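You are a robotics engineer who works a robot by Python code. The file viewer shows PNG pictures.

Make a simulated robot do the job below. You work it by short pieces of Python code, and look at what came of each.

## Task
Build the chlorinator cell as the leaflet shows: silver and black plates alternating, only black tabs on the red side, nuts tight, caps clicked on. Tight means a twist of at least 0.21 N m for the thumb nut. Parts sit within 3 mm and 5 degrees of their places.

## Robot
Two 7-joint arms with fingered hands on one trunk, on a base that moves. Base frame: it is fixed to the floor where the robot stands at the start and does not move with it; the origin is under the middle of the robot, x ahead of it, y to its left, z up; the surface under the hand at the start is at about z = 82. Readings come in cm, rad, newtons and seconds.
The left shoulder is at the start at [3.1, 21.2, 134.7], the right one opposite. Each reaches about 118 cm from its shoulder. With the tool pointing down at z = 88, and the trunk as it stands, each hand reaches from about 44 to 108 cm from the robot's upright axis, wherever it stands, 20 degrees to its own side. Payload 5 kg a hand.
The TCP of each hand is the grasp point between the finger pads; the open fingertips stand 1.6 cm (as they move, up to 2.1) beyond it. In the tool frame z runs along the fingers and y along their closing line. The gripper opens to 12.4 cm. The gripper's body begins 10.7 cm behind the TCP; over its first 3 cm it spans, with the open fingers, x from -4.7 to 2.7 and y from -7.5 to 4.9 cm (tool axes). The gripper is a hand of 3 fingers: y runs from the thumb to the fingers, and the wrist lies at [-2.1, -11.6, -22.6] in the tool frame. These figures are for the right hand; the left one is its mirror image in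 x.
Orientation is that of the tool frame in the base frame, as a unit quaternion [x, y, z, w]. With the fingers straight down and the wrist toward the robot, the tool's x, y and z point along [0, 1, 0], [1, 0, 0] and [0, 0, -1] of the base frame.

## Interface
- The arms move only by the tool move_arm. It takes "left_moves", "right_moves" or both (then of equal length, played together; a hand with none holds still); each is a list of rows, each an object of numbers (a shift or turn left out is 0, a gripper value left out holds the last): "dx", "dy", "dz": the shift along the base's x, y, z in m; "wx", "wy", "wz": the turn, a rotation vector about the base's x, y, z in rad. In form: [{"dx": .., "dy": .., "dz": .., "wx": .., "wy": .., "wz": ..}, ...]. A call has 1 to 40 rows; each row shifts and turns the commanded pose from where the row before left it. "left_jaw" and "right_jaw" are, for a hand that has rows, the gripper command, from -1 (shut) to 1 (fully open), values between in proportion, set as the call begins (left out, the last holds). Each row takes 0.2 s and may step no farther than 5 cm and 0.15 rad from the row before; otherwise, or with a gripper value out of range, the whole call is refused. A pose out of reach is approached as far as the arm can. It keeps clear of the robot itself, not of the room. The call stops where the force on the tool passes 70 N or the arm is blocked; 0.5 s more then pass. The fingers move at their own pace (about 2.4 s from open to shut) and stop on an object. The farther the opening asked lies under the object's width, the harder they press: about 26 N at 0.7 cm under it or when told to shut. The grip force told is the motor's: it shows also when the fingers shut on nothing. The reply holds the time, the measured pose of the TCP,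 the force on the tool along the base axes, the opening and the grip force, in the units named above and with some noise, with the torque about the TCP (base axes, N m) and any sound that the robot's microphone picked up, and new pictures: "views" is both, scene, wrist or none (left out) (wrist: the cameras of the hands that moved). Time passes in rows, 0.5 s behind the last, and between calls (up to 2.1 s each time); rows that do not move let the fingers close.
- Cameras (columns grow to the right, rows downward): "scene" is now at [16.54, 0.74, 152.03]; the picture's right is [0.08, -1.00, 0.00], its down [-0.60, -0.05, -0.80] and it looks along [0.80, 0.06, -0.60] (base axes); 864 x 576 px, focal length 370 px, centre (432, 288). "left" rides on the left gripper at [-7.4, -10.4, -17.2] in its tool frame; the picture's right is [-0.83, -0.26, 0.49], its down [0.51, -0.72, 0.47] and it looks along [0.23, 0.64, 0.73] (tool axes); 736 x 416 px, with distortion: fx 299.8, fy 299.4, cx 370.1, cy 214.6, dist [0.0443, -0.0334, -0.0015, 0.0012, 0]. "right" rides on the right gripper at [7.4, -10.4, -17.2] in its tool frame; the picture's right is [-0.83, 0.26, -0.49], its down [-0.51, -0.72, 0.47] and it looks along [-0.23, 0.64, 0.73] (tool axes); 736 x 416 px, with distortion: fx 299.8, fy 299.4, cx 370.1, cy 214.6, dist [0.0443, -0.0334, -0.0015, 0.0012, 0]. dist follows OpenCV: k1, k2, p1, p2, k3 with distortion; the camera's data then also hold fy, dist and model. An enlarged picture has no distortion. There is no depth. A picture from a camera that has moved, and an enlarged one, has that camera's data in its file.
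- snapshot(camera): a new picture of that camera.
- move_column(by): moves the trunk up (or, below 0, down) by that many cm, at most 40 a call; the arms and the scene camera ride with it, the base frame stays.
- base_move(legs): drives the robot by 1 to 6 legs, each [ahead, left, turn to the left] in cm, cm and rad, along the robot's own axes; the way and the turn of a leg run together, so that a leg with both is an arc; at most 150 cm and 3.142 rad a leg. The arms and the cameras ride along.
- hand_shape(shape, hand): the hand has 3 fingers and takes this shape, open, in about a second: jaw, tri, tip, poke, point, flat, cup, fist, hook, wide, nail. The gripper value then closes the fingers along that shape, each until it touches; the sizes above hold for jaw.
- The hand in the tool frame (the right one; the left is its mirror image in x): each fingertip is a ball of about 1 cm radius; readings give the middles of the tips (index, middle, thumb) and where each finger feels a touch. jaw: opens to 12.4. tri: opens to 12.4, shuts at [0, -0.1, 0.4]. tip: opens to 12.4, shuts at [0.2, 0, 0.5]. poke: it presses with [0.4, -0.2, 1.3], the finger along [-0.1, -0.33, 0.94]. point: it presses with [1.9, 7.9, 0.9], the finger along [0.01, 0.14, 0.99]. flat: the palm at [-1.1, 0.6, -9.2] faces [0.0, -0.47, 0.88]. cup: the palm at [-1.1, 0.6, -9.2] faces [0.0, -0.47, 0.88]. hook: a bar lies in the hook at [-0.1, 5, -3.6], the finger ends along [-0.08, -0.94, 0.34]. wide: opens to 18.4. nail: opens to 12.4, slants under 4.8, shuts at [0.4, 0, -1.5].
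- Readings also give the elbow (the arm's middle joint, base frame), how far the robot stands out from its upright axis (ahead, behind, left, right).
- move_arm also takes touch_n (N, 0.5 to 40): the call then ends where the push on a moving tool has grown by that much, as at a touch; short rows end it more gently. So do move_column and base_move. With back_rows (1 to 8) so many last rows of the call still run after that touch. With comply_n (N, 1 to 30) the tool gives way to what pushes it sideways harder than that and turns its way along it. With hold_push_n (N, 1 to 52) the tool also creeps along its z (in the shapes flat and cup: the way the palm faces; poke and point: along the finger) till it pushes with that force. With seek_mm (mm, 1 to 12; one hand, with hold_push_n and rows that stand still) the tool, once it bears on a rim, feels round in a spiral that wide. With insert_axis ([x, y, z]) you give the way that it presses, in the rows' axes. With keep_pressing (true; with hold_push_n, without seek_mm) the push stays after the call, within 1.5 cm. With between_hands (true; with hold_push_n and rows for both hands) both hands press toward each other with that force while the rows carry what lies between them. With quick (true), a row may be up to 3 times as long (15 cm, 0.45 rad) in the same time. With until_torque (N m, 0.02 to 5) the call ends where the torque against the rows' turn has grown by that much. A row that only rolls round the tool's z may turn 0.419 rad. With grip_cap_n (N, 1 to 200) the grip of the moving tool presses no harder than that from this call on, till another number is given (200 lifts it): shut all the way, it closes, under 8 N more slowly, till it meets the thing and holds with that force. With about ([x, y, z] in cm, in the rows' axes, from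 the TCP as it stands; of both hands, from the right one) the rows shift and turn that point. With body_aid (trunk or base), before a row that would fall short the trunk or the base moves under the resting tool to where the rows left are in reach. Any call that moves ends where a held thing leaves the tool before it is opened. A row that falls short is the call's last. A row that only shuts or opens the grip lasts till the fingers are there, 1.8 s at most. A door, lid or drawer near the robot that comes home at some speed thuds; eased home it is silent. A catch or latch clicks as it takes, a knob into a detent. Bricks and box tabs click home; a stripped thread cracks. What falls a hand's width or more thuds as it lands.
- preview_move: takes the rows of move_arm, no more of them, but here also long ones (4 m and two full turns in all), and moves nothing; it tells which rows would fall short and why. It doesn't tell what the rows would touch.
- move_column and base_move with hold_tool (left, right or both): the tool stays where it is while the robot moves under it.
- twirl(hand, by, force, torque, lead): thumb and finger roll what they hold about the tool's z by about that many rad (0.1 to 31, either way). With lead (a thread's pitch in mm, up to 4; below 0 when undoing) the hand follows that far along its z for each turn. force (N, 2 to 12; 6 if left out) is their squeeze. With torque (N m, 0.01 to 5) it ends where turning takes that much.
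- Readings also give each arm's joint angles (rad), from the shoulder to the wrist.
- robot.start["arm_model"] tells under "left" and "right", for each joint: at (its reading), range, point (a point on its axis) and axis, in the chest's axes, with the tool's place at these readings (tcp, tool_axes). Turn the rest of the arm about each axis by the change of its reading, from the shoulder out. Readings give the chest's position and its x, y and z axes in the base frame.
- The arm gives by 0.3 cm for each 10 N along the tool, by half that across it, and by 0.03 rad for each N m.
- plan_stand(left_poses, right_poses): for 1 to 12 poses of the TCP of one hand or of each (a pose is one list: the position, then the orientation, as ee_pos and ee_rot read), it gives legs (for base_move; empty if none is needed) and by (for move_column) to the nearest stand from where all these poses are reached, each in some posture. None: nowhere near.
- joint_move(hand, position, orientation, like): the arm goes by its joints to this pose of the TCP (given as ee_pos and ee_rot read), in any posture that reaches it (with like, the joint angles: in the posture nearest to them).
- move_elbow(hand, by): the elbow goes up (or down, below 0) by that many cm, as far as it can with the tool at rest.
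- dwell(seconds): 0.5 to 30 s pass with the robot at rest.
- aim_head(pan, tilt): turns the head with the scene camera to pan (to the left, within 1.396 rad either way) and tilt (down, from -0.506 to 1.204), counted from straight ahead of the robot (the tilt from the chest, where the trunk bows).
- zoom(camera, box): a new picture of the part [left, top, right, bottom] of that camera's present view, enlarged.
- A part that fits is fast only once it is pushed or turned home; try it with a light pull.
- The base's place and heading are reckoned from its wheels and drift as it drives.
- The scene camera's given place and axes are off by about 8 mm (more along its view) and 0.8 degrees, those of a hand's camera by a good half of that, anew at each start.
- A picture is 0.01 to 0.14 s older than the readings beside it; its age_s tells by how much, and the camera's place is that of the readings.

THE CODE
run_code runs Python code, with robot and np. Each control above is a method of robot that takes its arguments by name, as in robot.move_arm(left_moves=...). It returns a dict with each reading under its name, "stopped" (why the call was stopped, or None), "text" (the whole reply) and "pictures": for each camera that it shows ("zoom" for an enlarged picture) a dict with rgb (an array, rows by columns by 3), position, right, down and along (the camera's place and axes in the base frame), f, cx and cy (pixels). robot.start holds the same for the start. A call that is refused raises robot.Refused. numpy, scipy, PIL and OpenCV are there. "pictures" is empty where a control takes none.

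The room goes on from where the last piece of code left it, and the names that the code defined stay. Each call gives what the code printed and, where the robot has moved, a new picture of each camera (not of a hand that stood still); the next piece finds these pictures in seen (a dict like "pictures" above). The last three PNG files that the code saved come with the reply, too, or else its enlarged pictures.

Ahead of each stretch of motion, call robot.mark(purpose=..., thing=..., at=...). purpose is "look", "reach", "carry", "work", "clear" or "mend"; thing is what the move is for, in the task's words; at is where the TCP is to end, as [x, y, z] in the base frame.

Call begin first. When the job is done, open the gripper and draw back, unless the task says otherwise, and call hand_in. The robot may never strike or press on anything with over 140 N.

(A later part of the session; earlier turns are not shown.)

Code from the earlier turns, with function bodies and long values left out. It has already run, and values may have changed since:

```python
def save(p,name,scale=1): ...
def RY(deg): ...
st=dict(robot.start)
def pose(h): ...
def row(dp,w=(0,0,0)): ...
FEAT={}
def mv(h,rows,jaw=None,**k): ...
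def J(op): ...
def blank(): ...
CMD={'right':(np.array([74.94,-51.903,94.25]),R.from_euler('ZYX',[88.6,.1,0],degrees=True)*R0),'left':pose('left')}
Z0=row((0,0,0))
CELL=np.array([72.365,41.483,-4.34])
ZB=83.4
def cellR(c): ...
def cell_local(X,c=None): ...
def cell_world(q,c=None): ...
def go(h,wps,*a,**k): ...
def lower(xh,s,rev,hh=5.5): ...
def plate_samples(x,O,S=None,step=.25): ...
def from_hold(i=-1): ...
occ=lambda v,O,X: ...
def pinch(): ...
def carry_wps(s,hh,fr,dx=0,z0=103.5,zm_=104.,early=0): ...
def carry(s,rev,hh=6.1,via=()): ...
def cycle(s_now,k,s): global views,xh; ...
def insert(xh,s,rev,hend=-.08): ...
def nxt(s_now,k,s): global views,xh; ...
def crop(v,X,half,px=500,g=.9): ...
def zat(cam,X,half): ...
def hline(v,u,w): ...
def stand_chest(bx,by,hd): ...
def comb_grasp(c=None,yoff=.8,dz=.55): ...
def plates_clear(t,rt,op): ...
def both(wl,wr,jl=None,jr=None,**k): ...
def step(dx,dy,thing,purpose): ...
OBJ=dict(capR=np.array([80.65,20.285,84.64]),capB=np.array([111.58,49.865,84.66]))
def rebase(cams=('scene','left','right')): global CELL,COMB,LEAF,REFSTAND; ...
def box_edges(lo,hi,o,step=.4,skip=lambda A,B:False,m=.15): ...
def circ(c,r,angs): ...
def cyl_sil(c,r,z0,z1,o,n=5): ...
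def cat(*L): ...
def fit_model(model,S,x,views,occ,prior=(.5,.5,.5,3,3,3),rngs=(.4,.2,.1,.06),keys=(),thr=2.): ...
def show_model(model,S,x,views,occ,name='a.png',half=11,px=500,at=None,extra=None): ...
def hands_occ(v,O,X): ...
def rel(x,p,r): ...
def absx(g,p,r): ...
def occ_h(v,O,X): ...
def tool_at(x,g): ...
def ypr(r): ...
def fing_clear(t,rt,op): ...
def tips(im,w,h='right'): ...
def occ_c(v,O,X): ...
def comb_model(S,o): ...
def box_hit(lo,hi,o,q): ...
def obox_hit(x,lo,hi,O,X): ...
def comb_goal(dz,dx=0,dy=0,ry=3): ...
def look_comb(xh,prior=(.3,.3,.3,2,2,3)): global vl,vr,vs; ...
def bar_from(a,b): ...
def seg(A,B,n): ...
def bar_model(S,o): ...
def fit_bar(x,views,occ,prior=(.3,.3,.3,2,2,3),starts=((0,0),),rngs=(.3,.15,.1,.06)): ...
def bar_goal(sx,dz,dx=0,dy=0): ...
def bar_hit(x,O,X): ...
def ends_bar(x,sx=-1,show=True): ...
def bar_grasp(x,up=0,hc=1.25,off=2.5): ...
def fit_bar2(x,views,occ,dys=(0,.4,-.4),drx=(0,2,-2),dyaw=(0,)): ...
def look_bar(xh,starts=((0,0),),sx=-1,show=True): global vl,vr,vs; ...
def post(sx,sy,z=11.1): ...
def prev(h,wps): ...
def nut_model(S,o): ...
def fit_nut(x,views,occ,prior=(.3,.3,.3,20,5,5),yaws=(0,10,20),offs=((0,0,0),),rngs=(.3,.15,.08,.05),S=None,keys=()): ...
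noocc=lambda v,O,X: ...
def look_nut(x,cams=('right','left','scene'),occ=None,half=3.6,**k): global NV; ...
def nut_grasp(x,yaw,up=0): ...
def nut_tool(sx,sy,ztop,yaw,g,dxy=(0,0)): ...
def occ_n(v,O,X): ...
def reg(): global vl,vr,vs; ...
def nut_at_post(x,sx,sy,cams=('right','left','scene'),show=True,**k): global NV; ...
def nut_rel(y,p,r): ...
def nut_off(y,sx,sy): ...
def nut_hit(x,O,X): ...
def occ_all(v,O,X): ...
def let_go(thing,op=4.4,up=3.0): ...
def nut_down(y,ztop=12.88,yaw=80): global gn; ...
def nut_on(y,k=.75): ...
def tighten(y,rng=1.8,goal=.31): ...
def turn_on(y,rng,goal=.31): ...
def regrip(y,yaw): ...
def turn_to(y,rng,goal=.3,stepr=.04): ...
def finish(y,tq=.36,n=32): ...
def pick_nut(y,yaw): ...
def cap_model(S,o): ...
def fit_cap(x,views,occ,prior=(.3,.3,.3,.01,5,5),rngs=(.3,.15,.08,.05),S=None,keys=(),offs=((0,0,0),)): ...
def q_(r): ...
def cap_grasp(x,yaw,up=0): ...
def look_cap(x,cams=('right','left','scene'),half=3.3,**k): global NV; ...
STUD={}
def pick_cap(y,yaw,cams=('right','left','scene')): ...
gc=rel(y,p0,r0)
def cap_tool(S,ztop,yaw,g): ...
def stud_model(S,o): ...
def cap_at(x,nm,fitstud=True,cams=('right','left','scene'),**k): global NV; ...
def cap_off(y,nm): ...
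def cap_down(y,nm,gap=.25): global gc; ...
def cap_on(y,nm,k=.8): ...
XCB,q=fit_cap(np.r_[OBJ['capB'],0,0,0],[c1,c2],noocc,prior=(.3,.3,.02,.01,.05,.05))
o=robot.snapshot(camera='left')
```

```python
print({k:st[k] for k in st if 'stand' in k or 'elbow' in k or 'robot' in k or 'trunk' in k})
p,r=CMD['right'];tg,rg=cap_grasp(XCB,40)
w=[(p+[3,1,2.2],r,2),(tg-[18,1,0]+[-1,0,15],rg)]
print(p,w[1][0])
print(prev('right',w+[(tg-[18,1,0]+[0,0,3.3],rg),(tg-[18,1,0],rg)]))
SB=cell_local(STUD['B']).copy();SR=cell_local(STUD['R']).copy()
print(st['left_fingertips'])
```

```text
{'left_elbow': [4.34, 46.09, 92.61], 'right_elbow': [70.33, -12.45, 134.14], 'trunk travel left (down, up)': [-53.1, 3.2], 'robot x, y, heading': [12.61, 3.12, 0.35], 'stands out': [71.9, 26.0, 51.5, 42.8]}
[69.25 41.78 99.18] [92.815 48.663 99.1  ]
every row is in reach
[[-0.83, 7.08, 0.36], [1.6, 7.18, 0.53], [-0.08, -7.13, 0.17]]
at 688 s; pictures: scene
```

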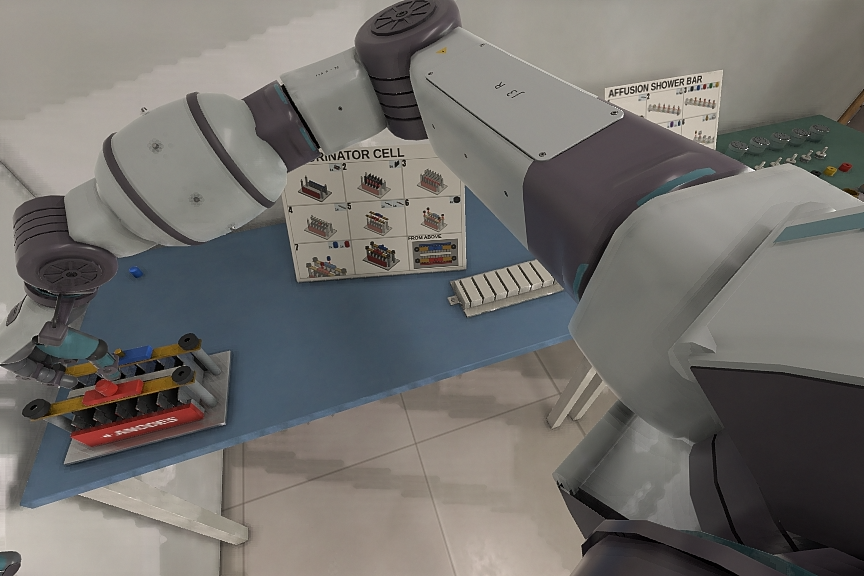

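```python
p,r=CMD['right'];tg,rg=cap_grasp(XCB,40)
end=tg-[18,1,0]+[-.5,0,9]
robot.mark(purpose='reach',thing='blue cap',at=end.tolist())
o=go('right',[(p+[3,1,2.2],r,2),(np.array([84.,46.,101.]),RY(60),4),(end,rg)],jaw=J(3.8),v=3.6)
if not o['stopped']:
    o=step(18,1,'blue cap','reach')
    print(o['stopped'])
    ids=rebase()
    STUD['B']=cell_world(SB);STUD['R']=cell_world(SR);XCB=np.r_[OBJ['capB'],0,0,0];print(XCB)
```

```text
t 690.3 right [93.42 48.78 93.12] ypr [39.84 -0.01  0.26] F [-0.1, 0.1, 0.1] T [0.0, 0.03, 0.0] open 3.67 grip 0.1 q [1.707, 0.051, -1.869, 0.888, 1.237, -0.73, 0.747] elbow [66.9, 1.58, 128.49] right joints allow a turn about the tool's z of: [1.047, -0.873]
   err [0.105 0.117 0.02 ] [ 0.201  0.159 -0.158]
t 692.4 left [ 66.42  47.17 103.67] ypr [ 46.36  10.16 -26.89] F [-0.2, 0.8, 1.1] T [0.01, -0.03, -0.01] open 12.37 grip 0.1 q [0.262, 0.459, 0.223, 2.461, 0.648, -1.817, 0.944] elbow [22.17, 47.02, 92.23]
t 692.4 right [110.85  50.31  93.04] ypr [40.31 -0.1   0.05] F [0.1, 0.1, 0.6] T [0.01, 0.0, 0.03] open 3.67 grip 0.1 q [1.709, 0.051, -1.869, 0.892, 1.232, -0.728, 0.752] elbow [84.47, 2.96, 128.68]
[30.34, 3.89, 0.363]
None
scene 31 ['bolt']
left 0 []
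right 0 []
odo [0.149 0.051] -0.061094173027893516 [0.04] [[-0.019  0.003 -0.002  0.    -0.    -0.023]]
cell [72.386 41.378 -4.425] comb [112.86   41.852  82.47  -15.436]
[111.481  49.775  84.66    0.      0.      0.   ]
at 692 s; pictures: scene, right, left, 1523_zoom.png, 1524_zoom.png, 1525_zoom.png
```

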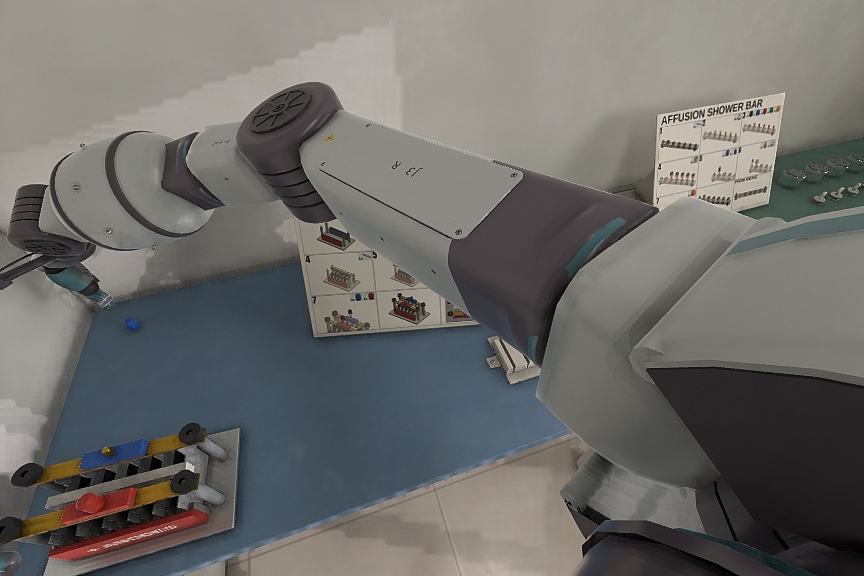

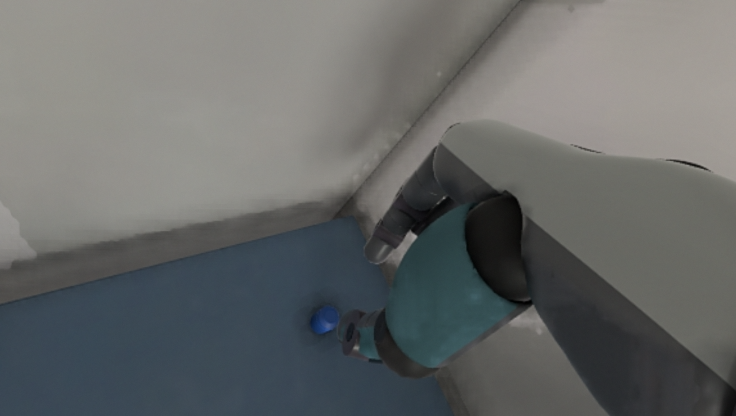

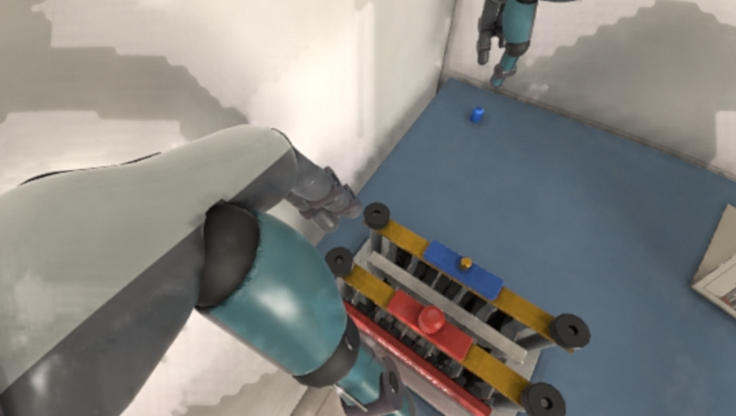

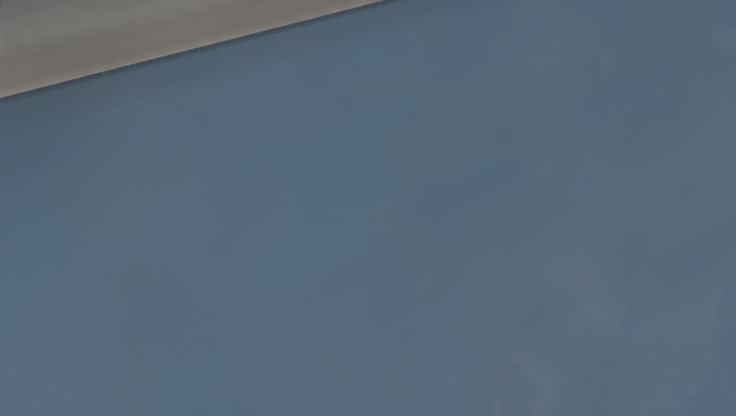

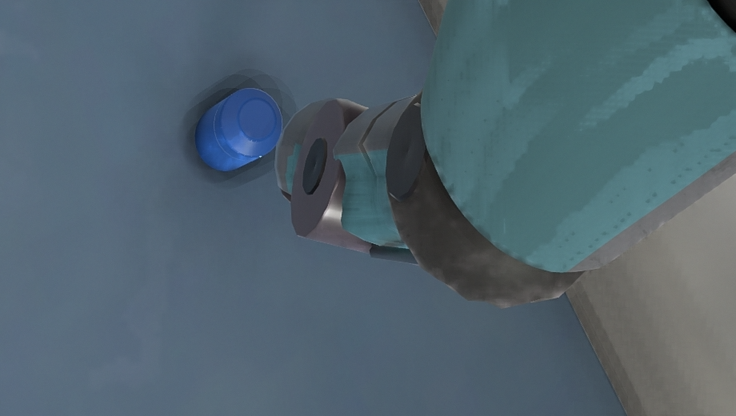

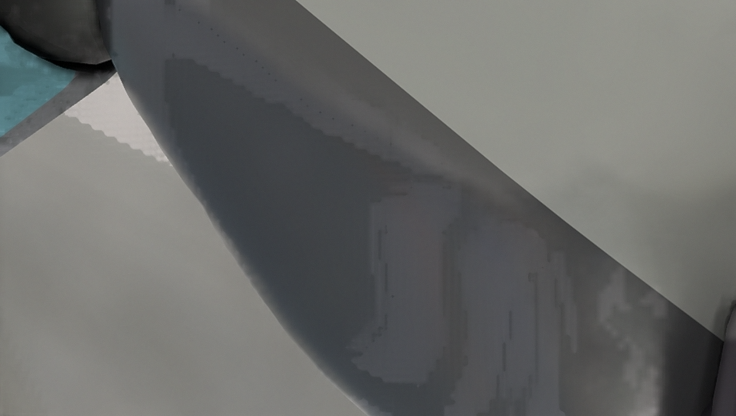

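```python
y=look_cap(XCB,cams=('right','left','scene'),prior=(.3,.3,.01,.01,.1,.1))
y1=look_cap(y,cams=('right',),prior=(.3,.3,.01,.01,.1,.1))
tg,rg=cap_grasp(y1,40);print(tg,prev('right',[(tg+[0,0,3.3],rg),(tg,rg)]))
```

```text
[111.481  49.775  84.66    0.      0.      0.   ] [111.566  49.78   84.673   0.     -0.01    0.027] [(40, 17), (67, 60), (51, 33)]
[111.566  49.78   84.673   0.     -0.01    0.027] [111.447  49.71   84.673   0.     -0.018   0.044] [(62, 59)]
[111.585  49.67   84.1  ] every row is in reach
at 692 s; pictures: scene, a.png
```

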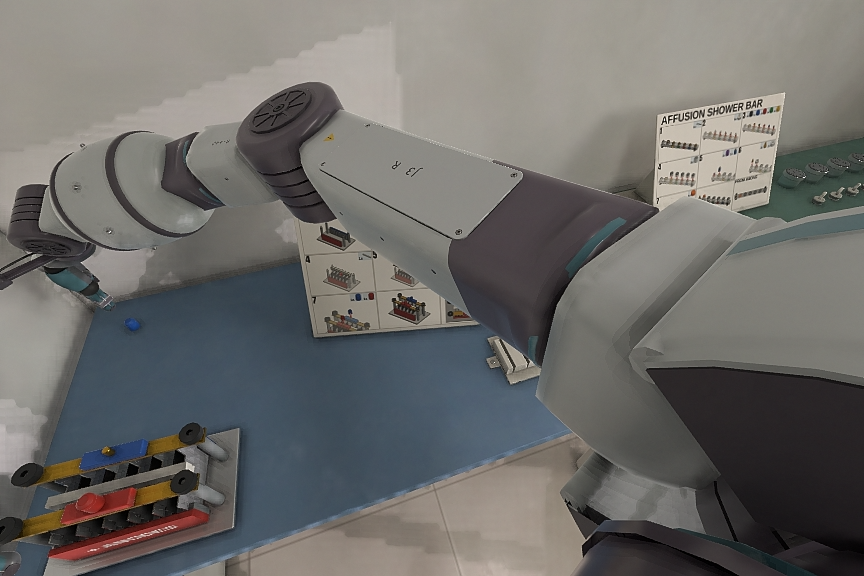

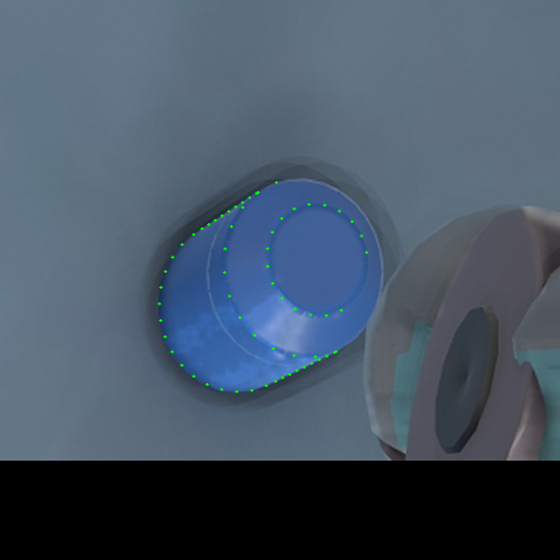

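```python
yc=(y+y1)/2;tg,rg=cap_grasp(yc,40,.05)
robot.mark(purpose='reach',thing='blue cap',at=tg.tolist())
o=go('right',[(tg+[0,0,3.5],rg,2),(tg,rg)],v=2.0,ramp=1.5)
if not o['stopped'] and abs(o['right_contact_force'][2])<4:
    z=look_cap(yc,cams=('right',),prior=(.3,.3,.01,.01,.1,.1));e=cap_grasp((yc+z)/2,40,.05)[0]-pose('right')[0];print(e)
```

```text
t 694.1 right [111.72  49.68  84.13] ypr [39.84 -0.1   0.05] F [-0.3, -0.5, 1.1] T [0.0, 0.02, 0.01] open 3.67 grip 0.1 q [1.585, -0.012, -1.88, 0.714, 1.227, -0.632, 0.681] elbow [82.4, 5.4, 122.61] right joints allow a turn about the tool's z of: [0.873, -0.175]
   err [ 0.075 -0.024 -0.02 ] [ 0.104 -0.048 -0.158]
[111.507  49.745  84.673   0.     -0.014   0.035] [111.451  49.773  84.673   0.     -0.023   0.053] [(58, 58)]
[-0.103  0.038  0.02 ]
at 694 s; pictures: scene, right, a.png
```

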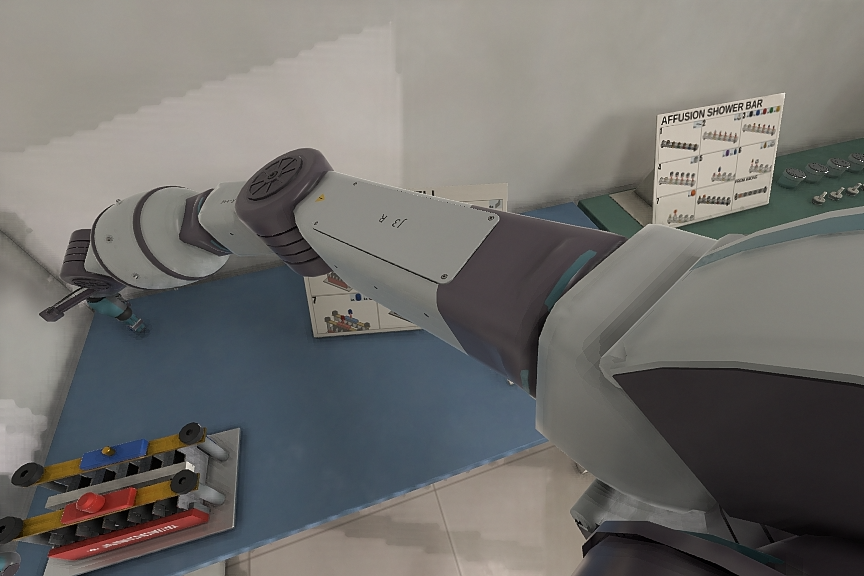

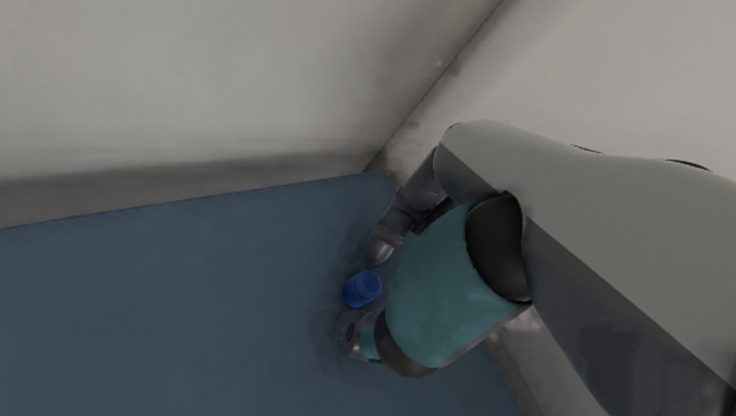

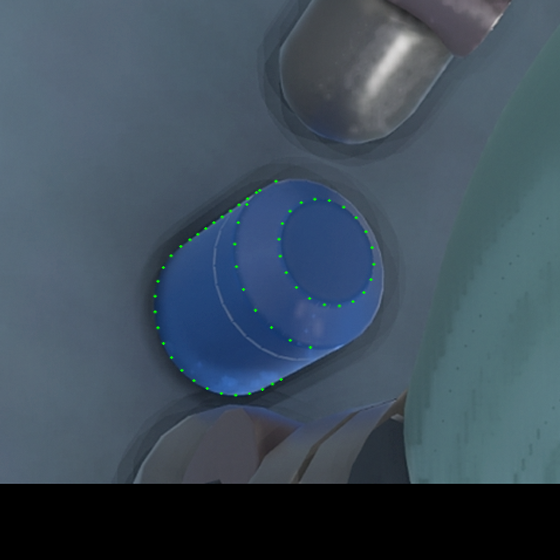

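```python
e=e*np.array([.7,.7,0])
o=mv('right',[row(e,[0,0,0]),Z0,Z0,Z0],-1,grip_cap_n=10);CMD['right']=(CMD['right'][0]+e,rg)
if st['right_finger_force']<7: o=mv('right',[Z0],-1)
print(st['right_fingertips'],st.get('right_touch'))
y=look_cap(z,cams=('right','left'),prior=(.3,.3,.1,.01,3,3))
p0,r0=pose('right');g_old=gc;gc=rel(y,p0,r0);print(gc[0],g_old[0])
```

```text
t 696.1 right [111.54  49.8   84.3 ] ypr [39.84 -0.1   0.05] F [-0.1, 0.4, 0.5] T [0.01, 0.03, -0.03] open 1.64 grip 9.8 q [1.585, -0.014, -1.88, 0.714, 1.225, -0.634, 0.684] elbow [82.18, 5.55, 122.48] right joints allow a turn about the tool's z of: [0.873, -0.175]
[[0.22, 1.39, 0.45], [-1.15, -0.48, -6.72], [-0.03, -2.04, 0.27]] [[0.27, 0.76, 0.5], None, [-0.01, -1.19, 0.3]]
[111.451  49.773  84.673   0.     -0.023   0.053] [111.282  49.634  84.941  -0.      0.381   1.3  ] [(35, 34), (34, 29)]
[ 0.038 -0.303 -0.642] [ 0.014 -0.149 -0.816]
at 696 s; pictures: scene, right, a.png
```

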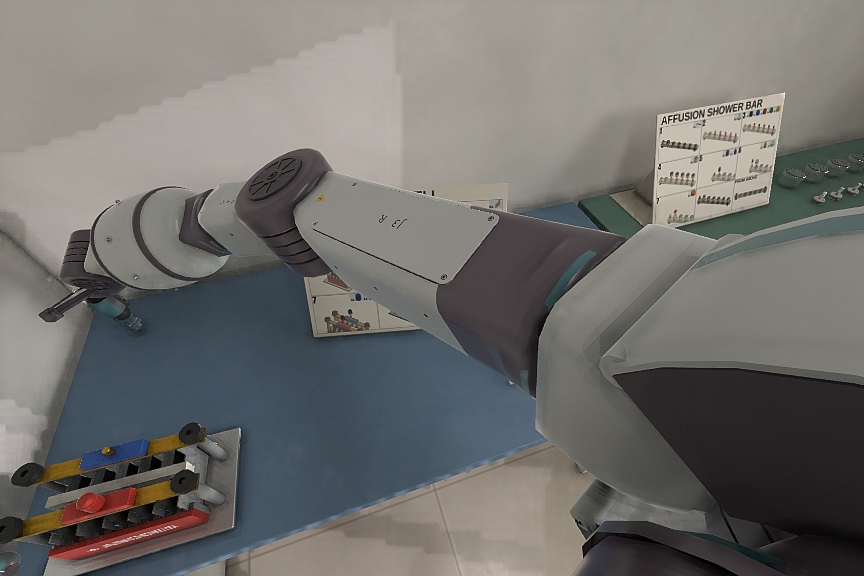

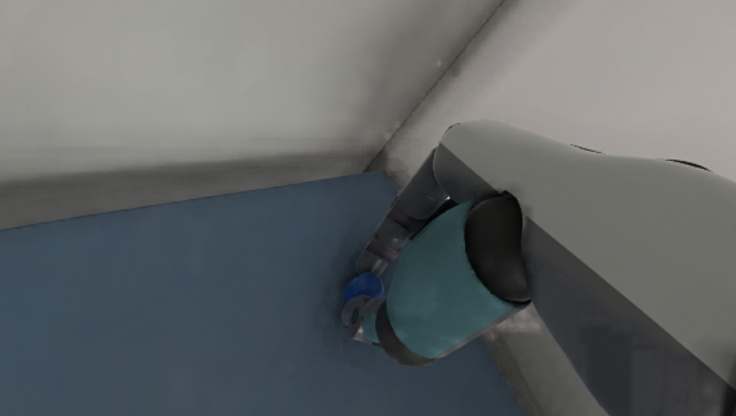

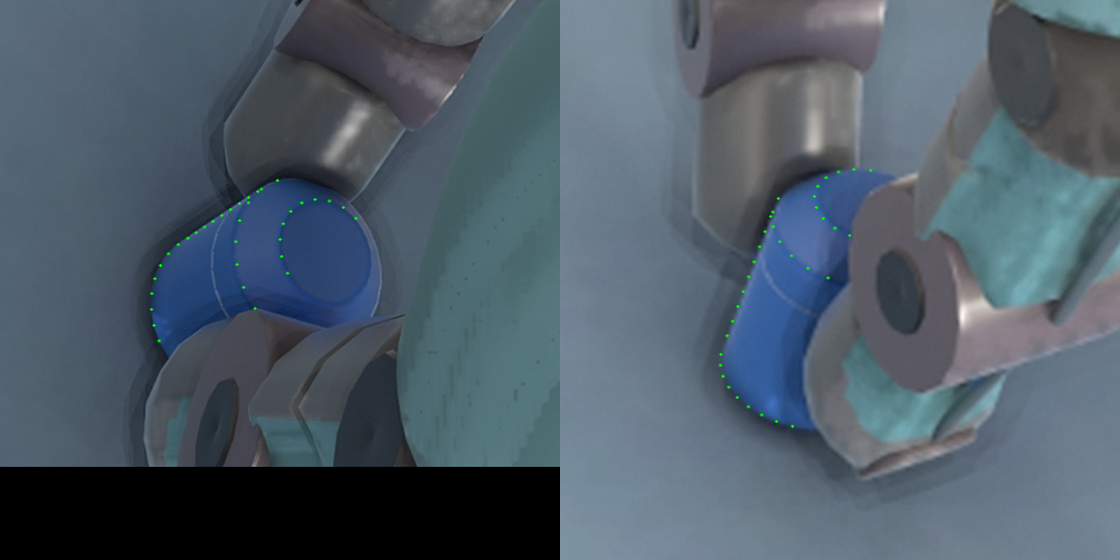

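```python
p,r=CMD['right'];th,rh=cap_tool(STUD['B'],17.6,82,gc[0])
end=th+[18,1,0];print(end)
w=[(p+[0,0,3.5],r,2.5),(end,rh)]
print(prev('right',w))
robot.mark(purpose='carry',thing='blue cap',at=end.tolist())
o=go('right',w,v=3.2)
if not o['stopped'] and st['right_opening']>1.3:
    SB=cell_local(STUD['B']).copy();SR=cell_local(STUD['R']).copy()
    o=step(-18,-1,'blue cap','carry');print(o['stopped'])
    ids=rebase()
    STUD['B']=cell_world(SB);STUD['R']=cell_world(SR)
    blank() if False else None
```

```text
[ 93.897  42.356 100.34 ]
every row is in reach
t 698.8 right [ 94.06  42.27 100.61] ypr [81.74 -0.33  0.14] F [-0.4, 0.1, 0.1] T [-0.05, -0.02, 0.02] open 1.61 grip 9.9 q [1.817, 0.379, -1.82, 1.538, 1.489, -0.674, 0.143] elbow [88.31, -11.91, 134.08] right joints allow a turn about the tool's z of: [2.967, -2.793]
   err [ 0.163 -0.086  0.27 ] [ 0.351  0.09  -0.261]
t 700.9 left [ 48.02  46.06 103.6 ] ypr [ 46.36  10.16 -26.89] F [-0.3, 0.3, -0.1] T [0.0, -0.03, -0.03] open 12.37 grip 0.1 q [0.26, 0.459, 0.223, 2.461, 0.648, -1.817, 0.944] elbow [3.46, 45.67, 92.47]
t 700.9 right [ 75.33  41.35 100.66] ypr [81.85 -0.22  0.13] F [-0.4, 0.3, 0.2] T [-0.03, 0.0, 0.0] open 1.55 grip 10.2 q [1.817, 0.38, -1.819, 1.539, 1.491, -0.675, 0.141] elbow [70.13, -13.14, 134.11]
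[11.8, 3.14, 0.356]
None
scene 55 ['bolt']
left 0 []
right 0 []
odo [-0.142  0.022] -0.07683779497177284 [0.03] [[ 0.016 -0.005  0.004 -0.     0.     0.012]]
cell [72.472 41.454 -4.348] comb [112.946  41.982  82.47  -15.359]
at 701 s; pictures: scene, right, left, 1574_zoom.png, 1575_zoom.png, 1576_zoom.png
```

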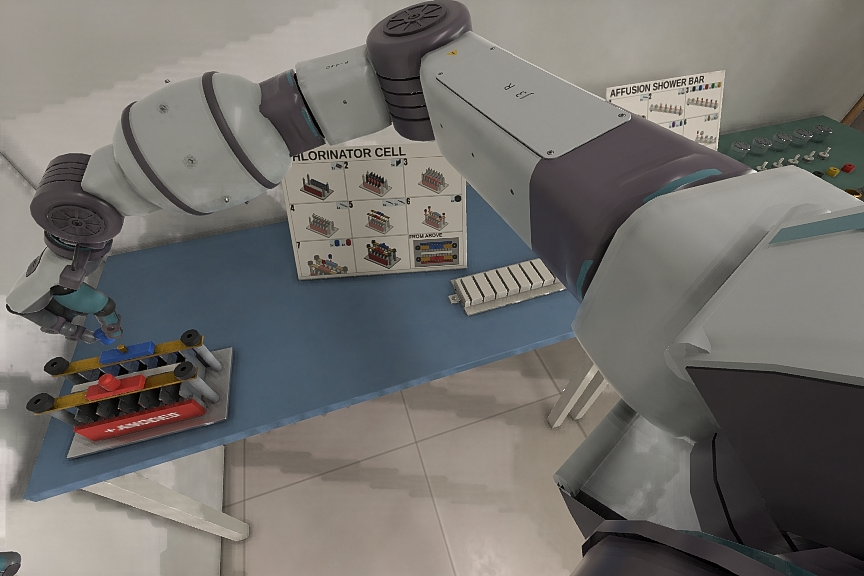

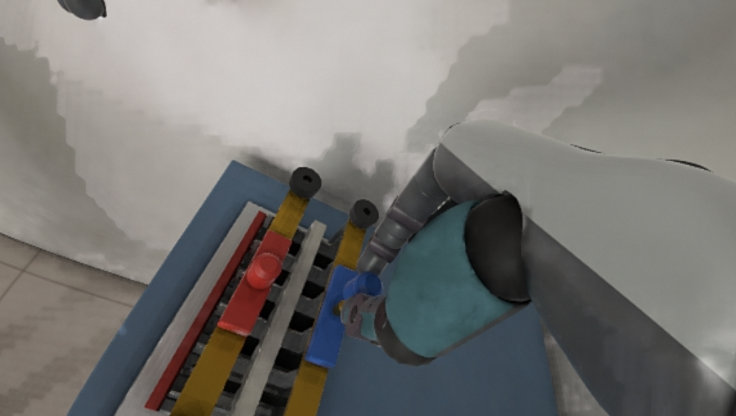

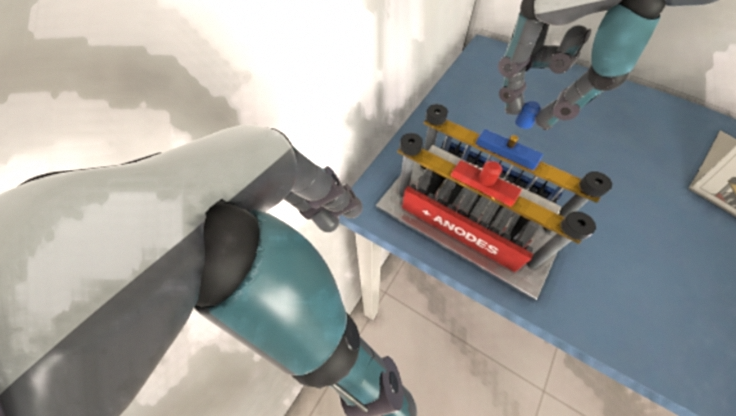

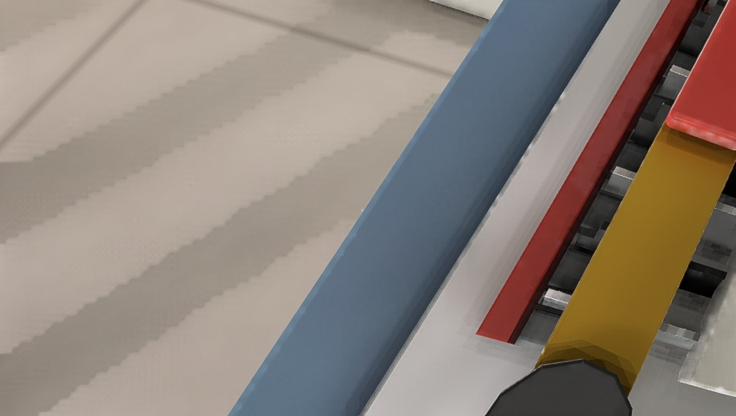

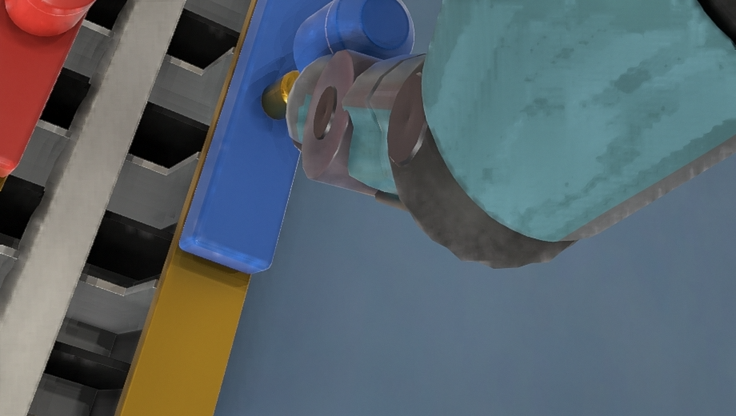

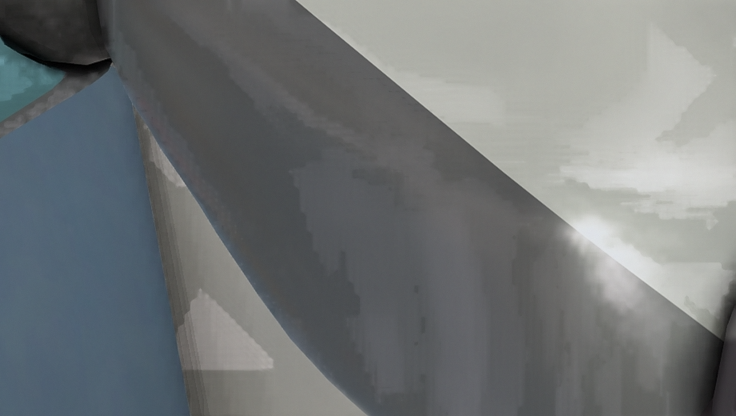

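```python
p,r=pose('right');y=cap_at(absx(gc,p,r),'B')
print(cell_local(STUD['B']))
```

```text
[[(249, 0.011)], [(66, 0.01)], [(200, 0.006)]]
stud [ 3.442 -0.038 12.608] [(16, 13), (36, 26), (39, 38)]
[ 75.25   41.053 101.301  42.012   0.519   1.263] [ 75.345  41.108 101.294  42.012   0.288   1.49 ] [(31, 30), (44, 40), (30, 23)] top [-0.551 -0.09  17.912] bottom [-0.603 -0.127 15.473] tilt [1.237 0.88 ]
[ 3.442 -0.038 12.608]
at 701 s; pictures: a.png
```

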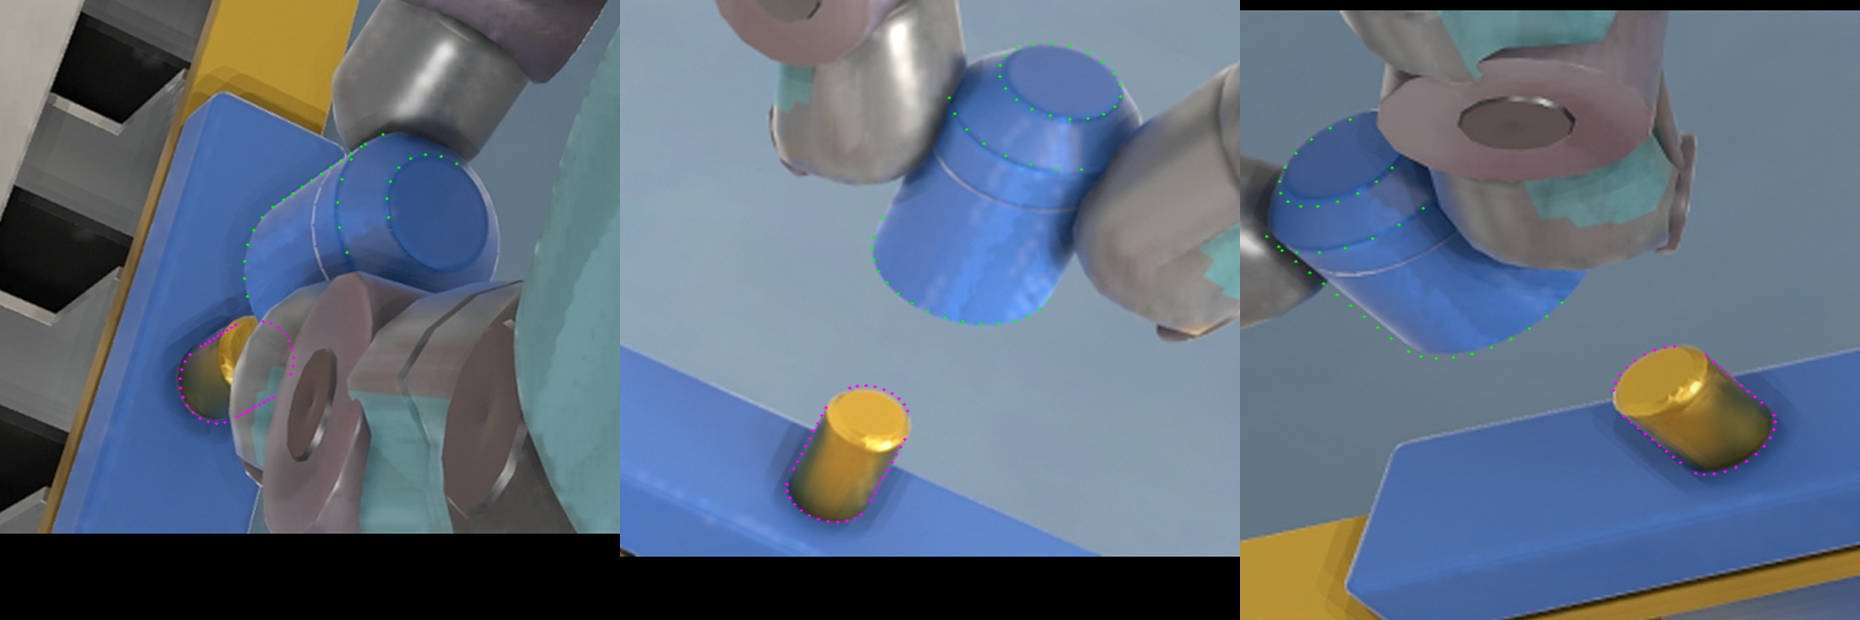

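```python
robot.mark(purpose='carry',thing='blue cap',at=(CMD['right'][0]-cap_off(y,'B')-[0,0,y[2]-2.44-STUD['B'][2]-.25]).tolist())
y=cap_down(y,'B')
```

```text
t 703.2 right [76.   41.29 97.88] ypr [81.85 -0.22  0.13] F [0.4, -0.3, -0.4] T [-0.01, -0.01, -0.01] open 1.49 grip 9.9 q [1.777, 0.372, -1.82, 1.504, 1.48, -0.656, 0.115] elbow [69.85, -12.8, 131.83] right joints allow a turn about the tool's z of: [3.142, -2.618]
   err [ 0.069 -0.135 -0.166] [0. 0. 0.]
[[(249, 0.013)], [(59, 0.01)], [(198, 0.006)]]
[76.015 41.048 98.514 42.012  0.288  1.49 ] [76.128 41.145 98.623 42.012 -0.546  2.256] [(32, 30), (46, 44), (36, 29)] top [ 0.227  0.007 15.242] bottom [ 0.177 -0.079 12.804] tilt [1.162 2.009]
at 703 s; pictures: scene, right, a.png
```

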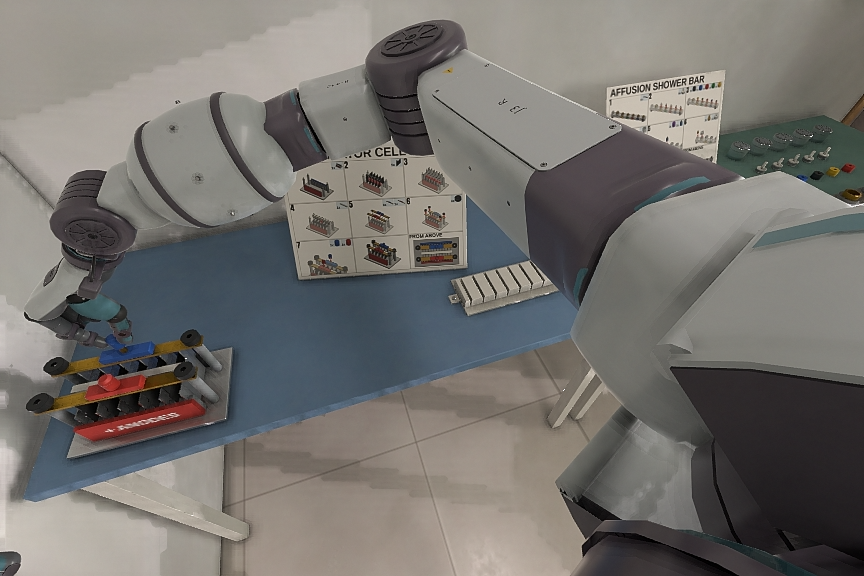

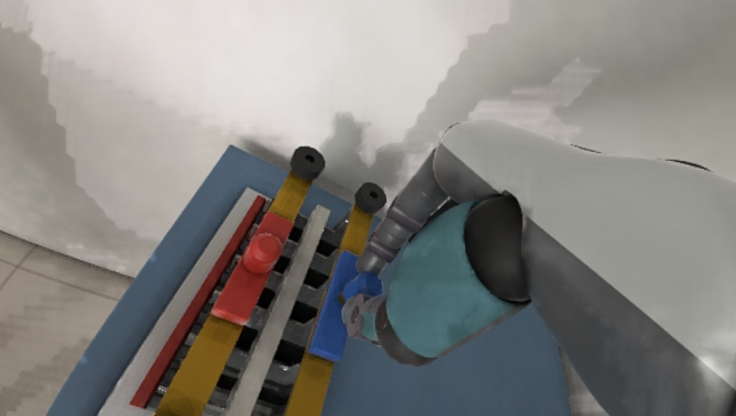

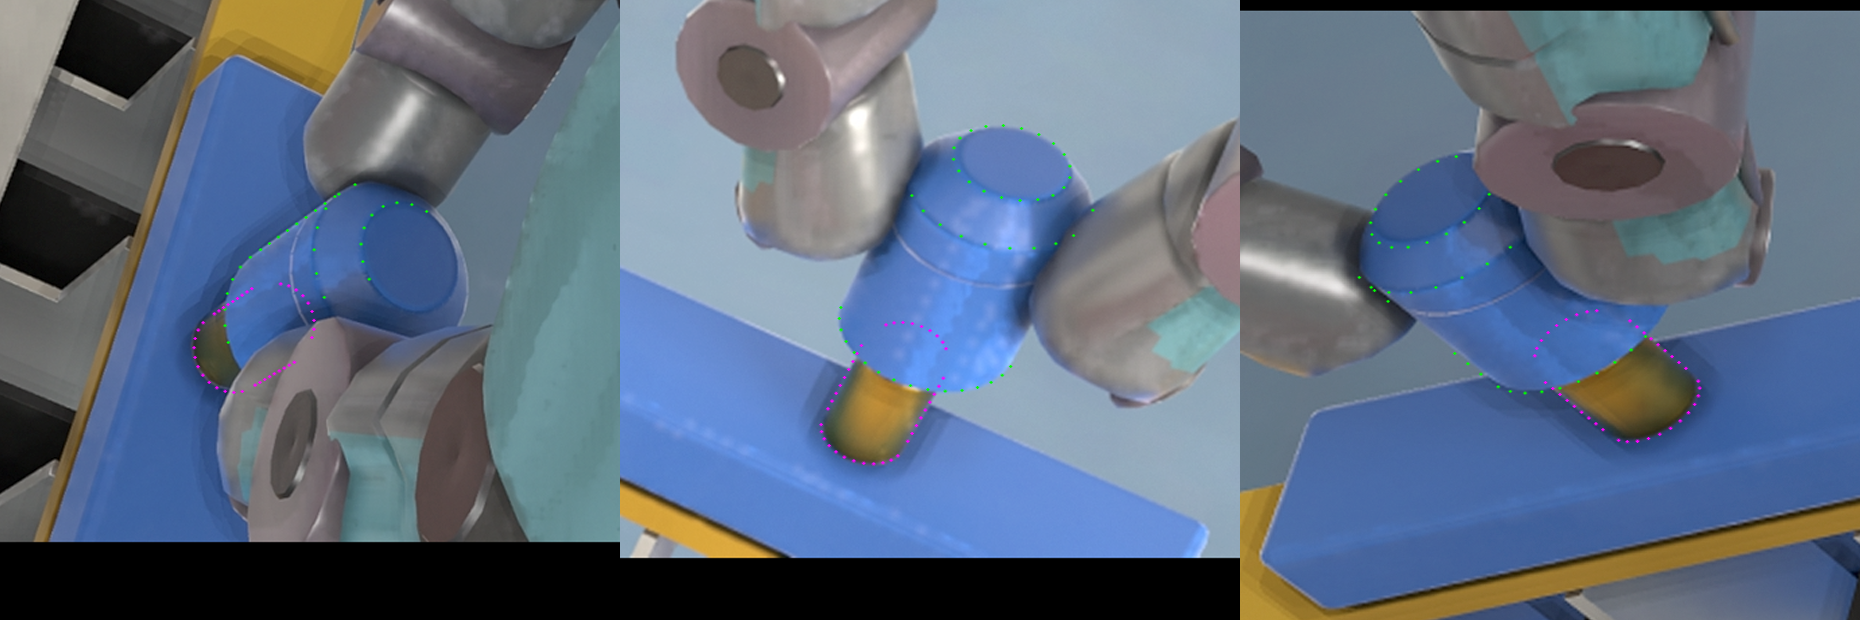

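```python
p0,r0=pose('right');gc=rel(y,p0,r0)
y=cap_on(y,'B')
```

```text
t 706.0 right [75.92 41.36 96.48] ypr [81.85 -0.22  0.13] F [-0.8, -0.5, -0.3] T [-0.03, -0.03, 0.01] open 1.47 grip 10.5 q [1.759, 0.363, -1.833, 1.491, 1.47, -0.639, 0.117] elbow [69.76, -12.41, 131.41] right joints allow a turn about the tool's z of: [3.142, -2.618] stopped in row 11 (right hand): the force on the tool changed by as much as was asked; the commanded pose now lies on the row's line, as far along as the tool got
[[(247, 0.012)], [(61, 0.007)], [(194, 0.006)]]
[76.048 41.215 97.223 42.012 -0.546  2.256] [75.992 41.236 97.123 42.012  0.916  4.876] [(33, 30), (44, 40), (38, 33)] top [ 0.084  0.088 13.741] bottom [-0.087 -0.036 11.311] tilt [4.022 2.895]
at 706 s; pictures: scene, right, a.png
```

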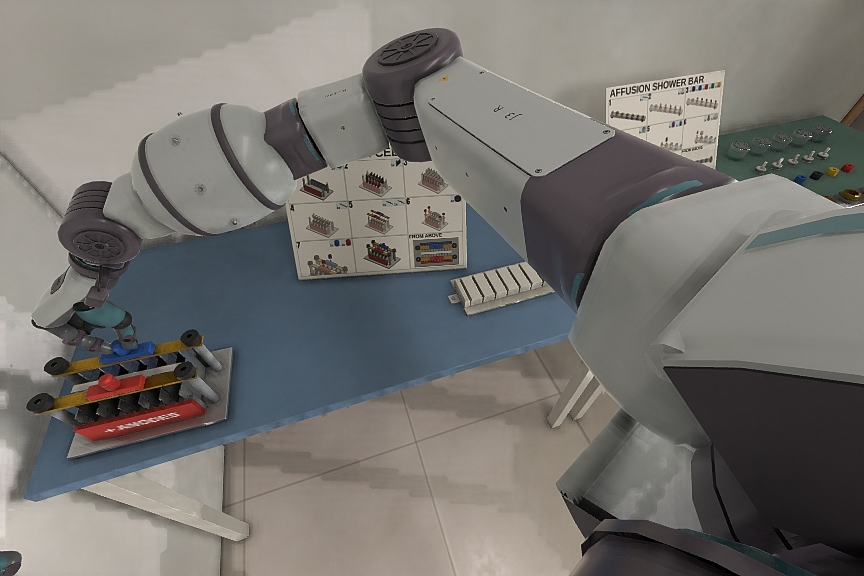

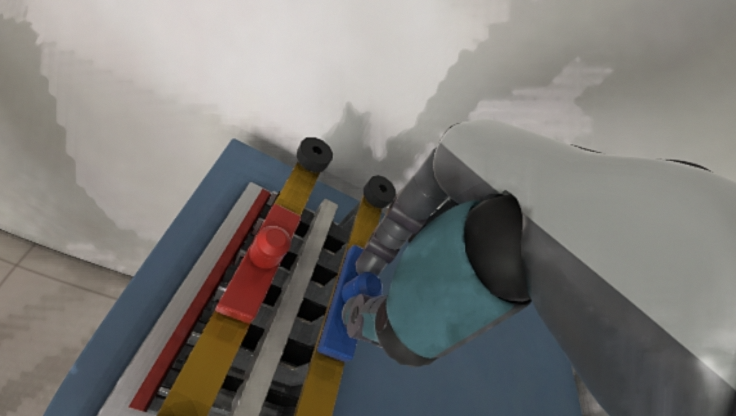

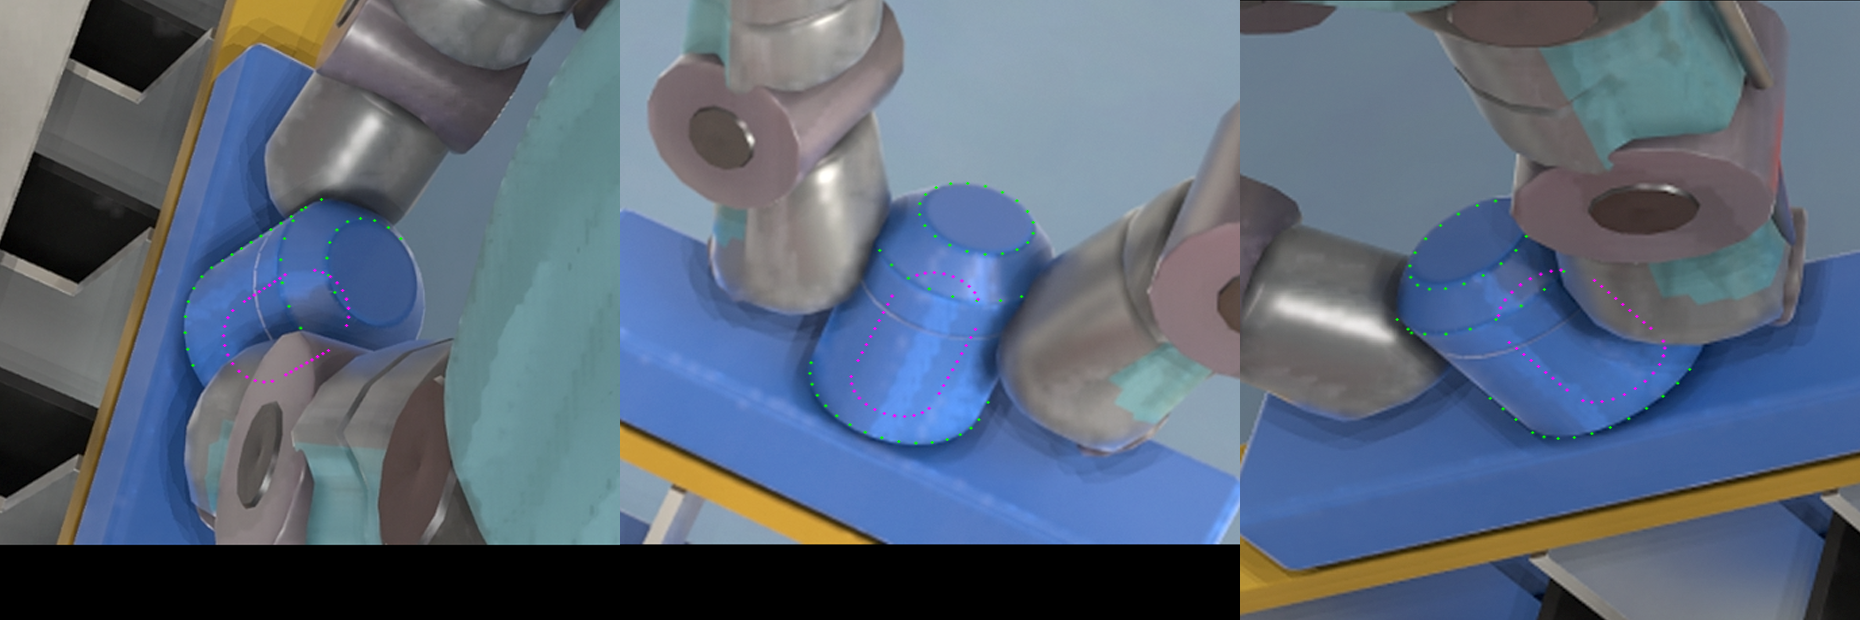

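```python
d=cellR(CELL).apply([-.10,-.08,0]);p,r=CMD['right']
robot.mark(purpose='work',thing='blue cap',at=(p+d-[0,0,.2]).tolist())
o=mv('right',[row(d,[0,0,0])],-1,grip_cap_n=200)
o=mv('right',[Z0]*6,hold_push_n=15)
CMD['right']=pose('right')
p,r=pose('right');y=cap_at(np.r_[STUD['B'][:2],ZB+13.7,42,0,0],'B',fitstud=False)
```

```text
t 706.7 right [75.98 41.37 96.48] ypr [81.85 -0.22  0.13] F [0.5, 0.1, -0.2] T [-0.01, -0.02, 0.01] open 1.34 grip 25.8 q [1.761, 0.363, -1.833, 1.494, 1.464, -0.639, 0.122] elbow [69.86, -12.39, 130.99] right joints allow a turn about the tool's z of: [3.142, -2.618]
t 708.1 right [75.78 41.37 96.23] ypr [81.74 -0.47 -0.08] F [0.3, -4.7, 15.0] T [-0.04, 0.01, 0.0] open 1.27 grip 26.0 q [1.752, 0.363, -1.829, 1.491, 1.459, -0.635, 0.12] elbow [70.01, -12.36, 131.07] right joints allow a turn about the tool's z of: [3.142, -2.618] heard: snap
[[(248, 0.012)], [(63, 0.01)], [(197, 0.005)]]
[75.901 41.155 97.081 42.     0.     0.   ] [75.795 41.228 97.113 42.    -0.337  1.198] [(27, 24), (36, 33), (28, 21)] top [-0.111  0.064 13.732] bottom [-0.136  0.017 11.292] tilt [0.583 1.099]
at 708 s; pictures: scene, a.png
```

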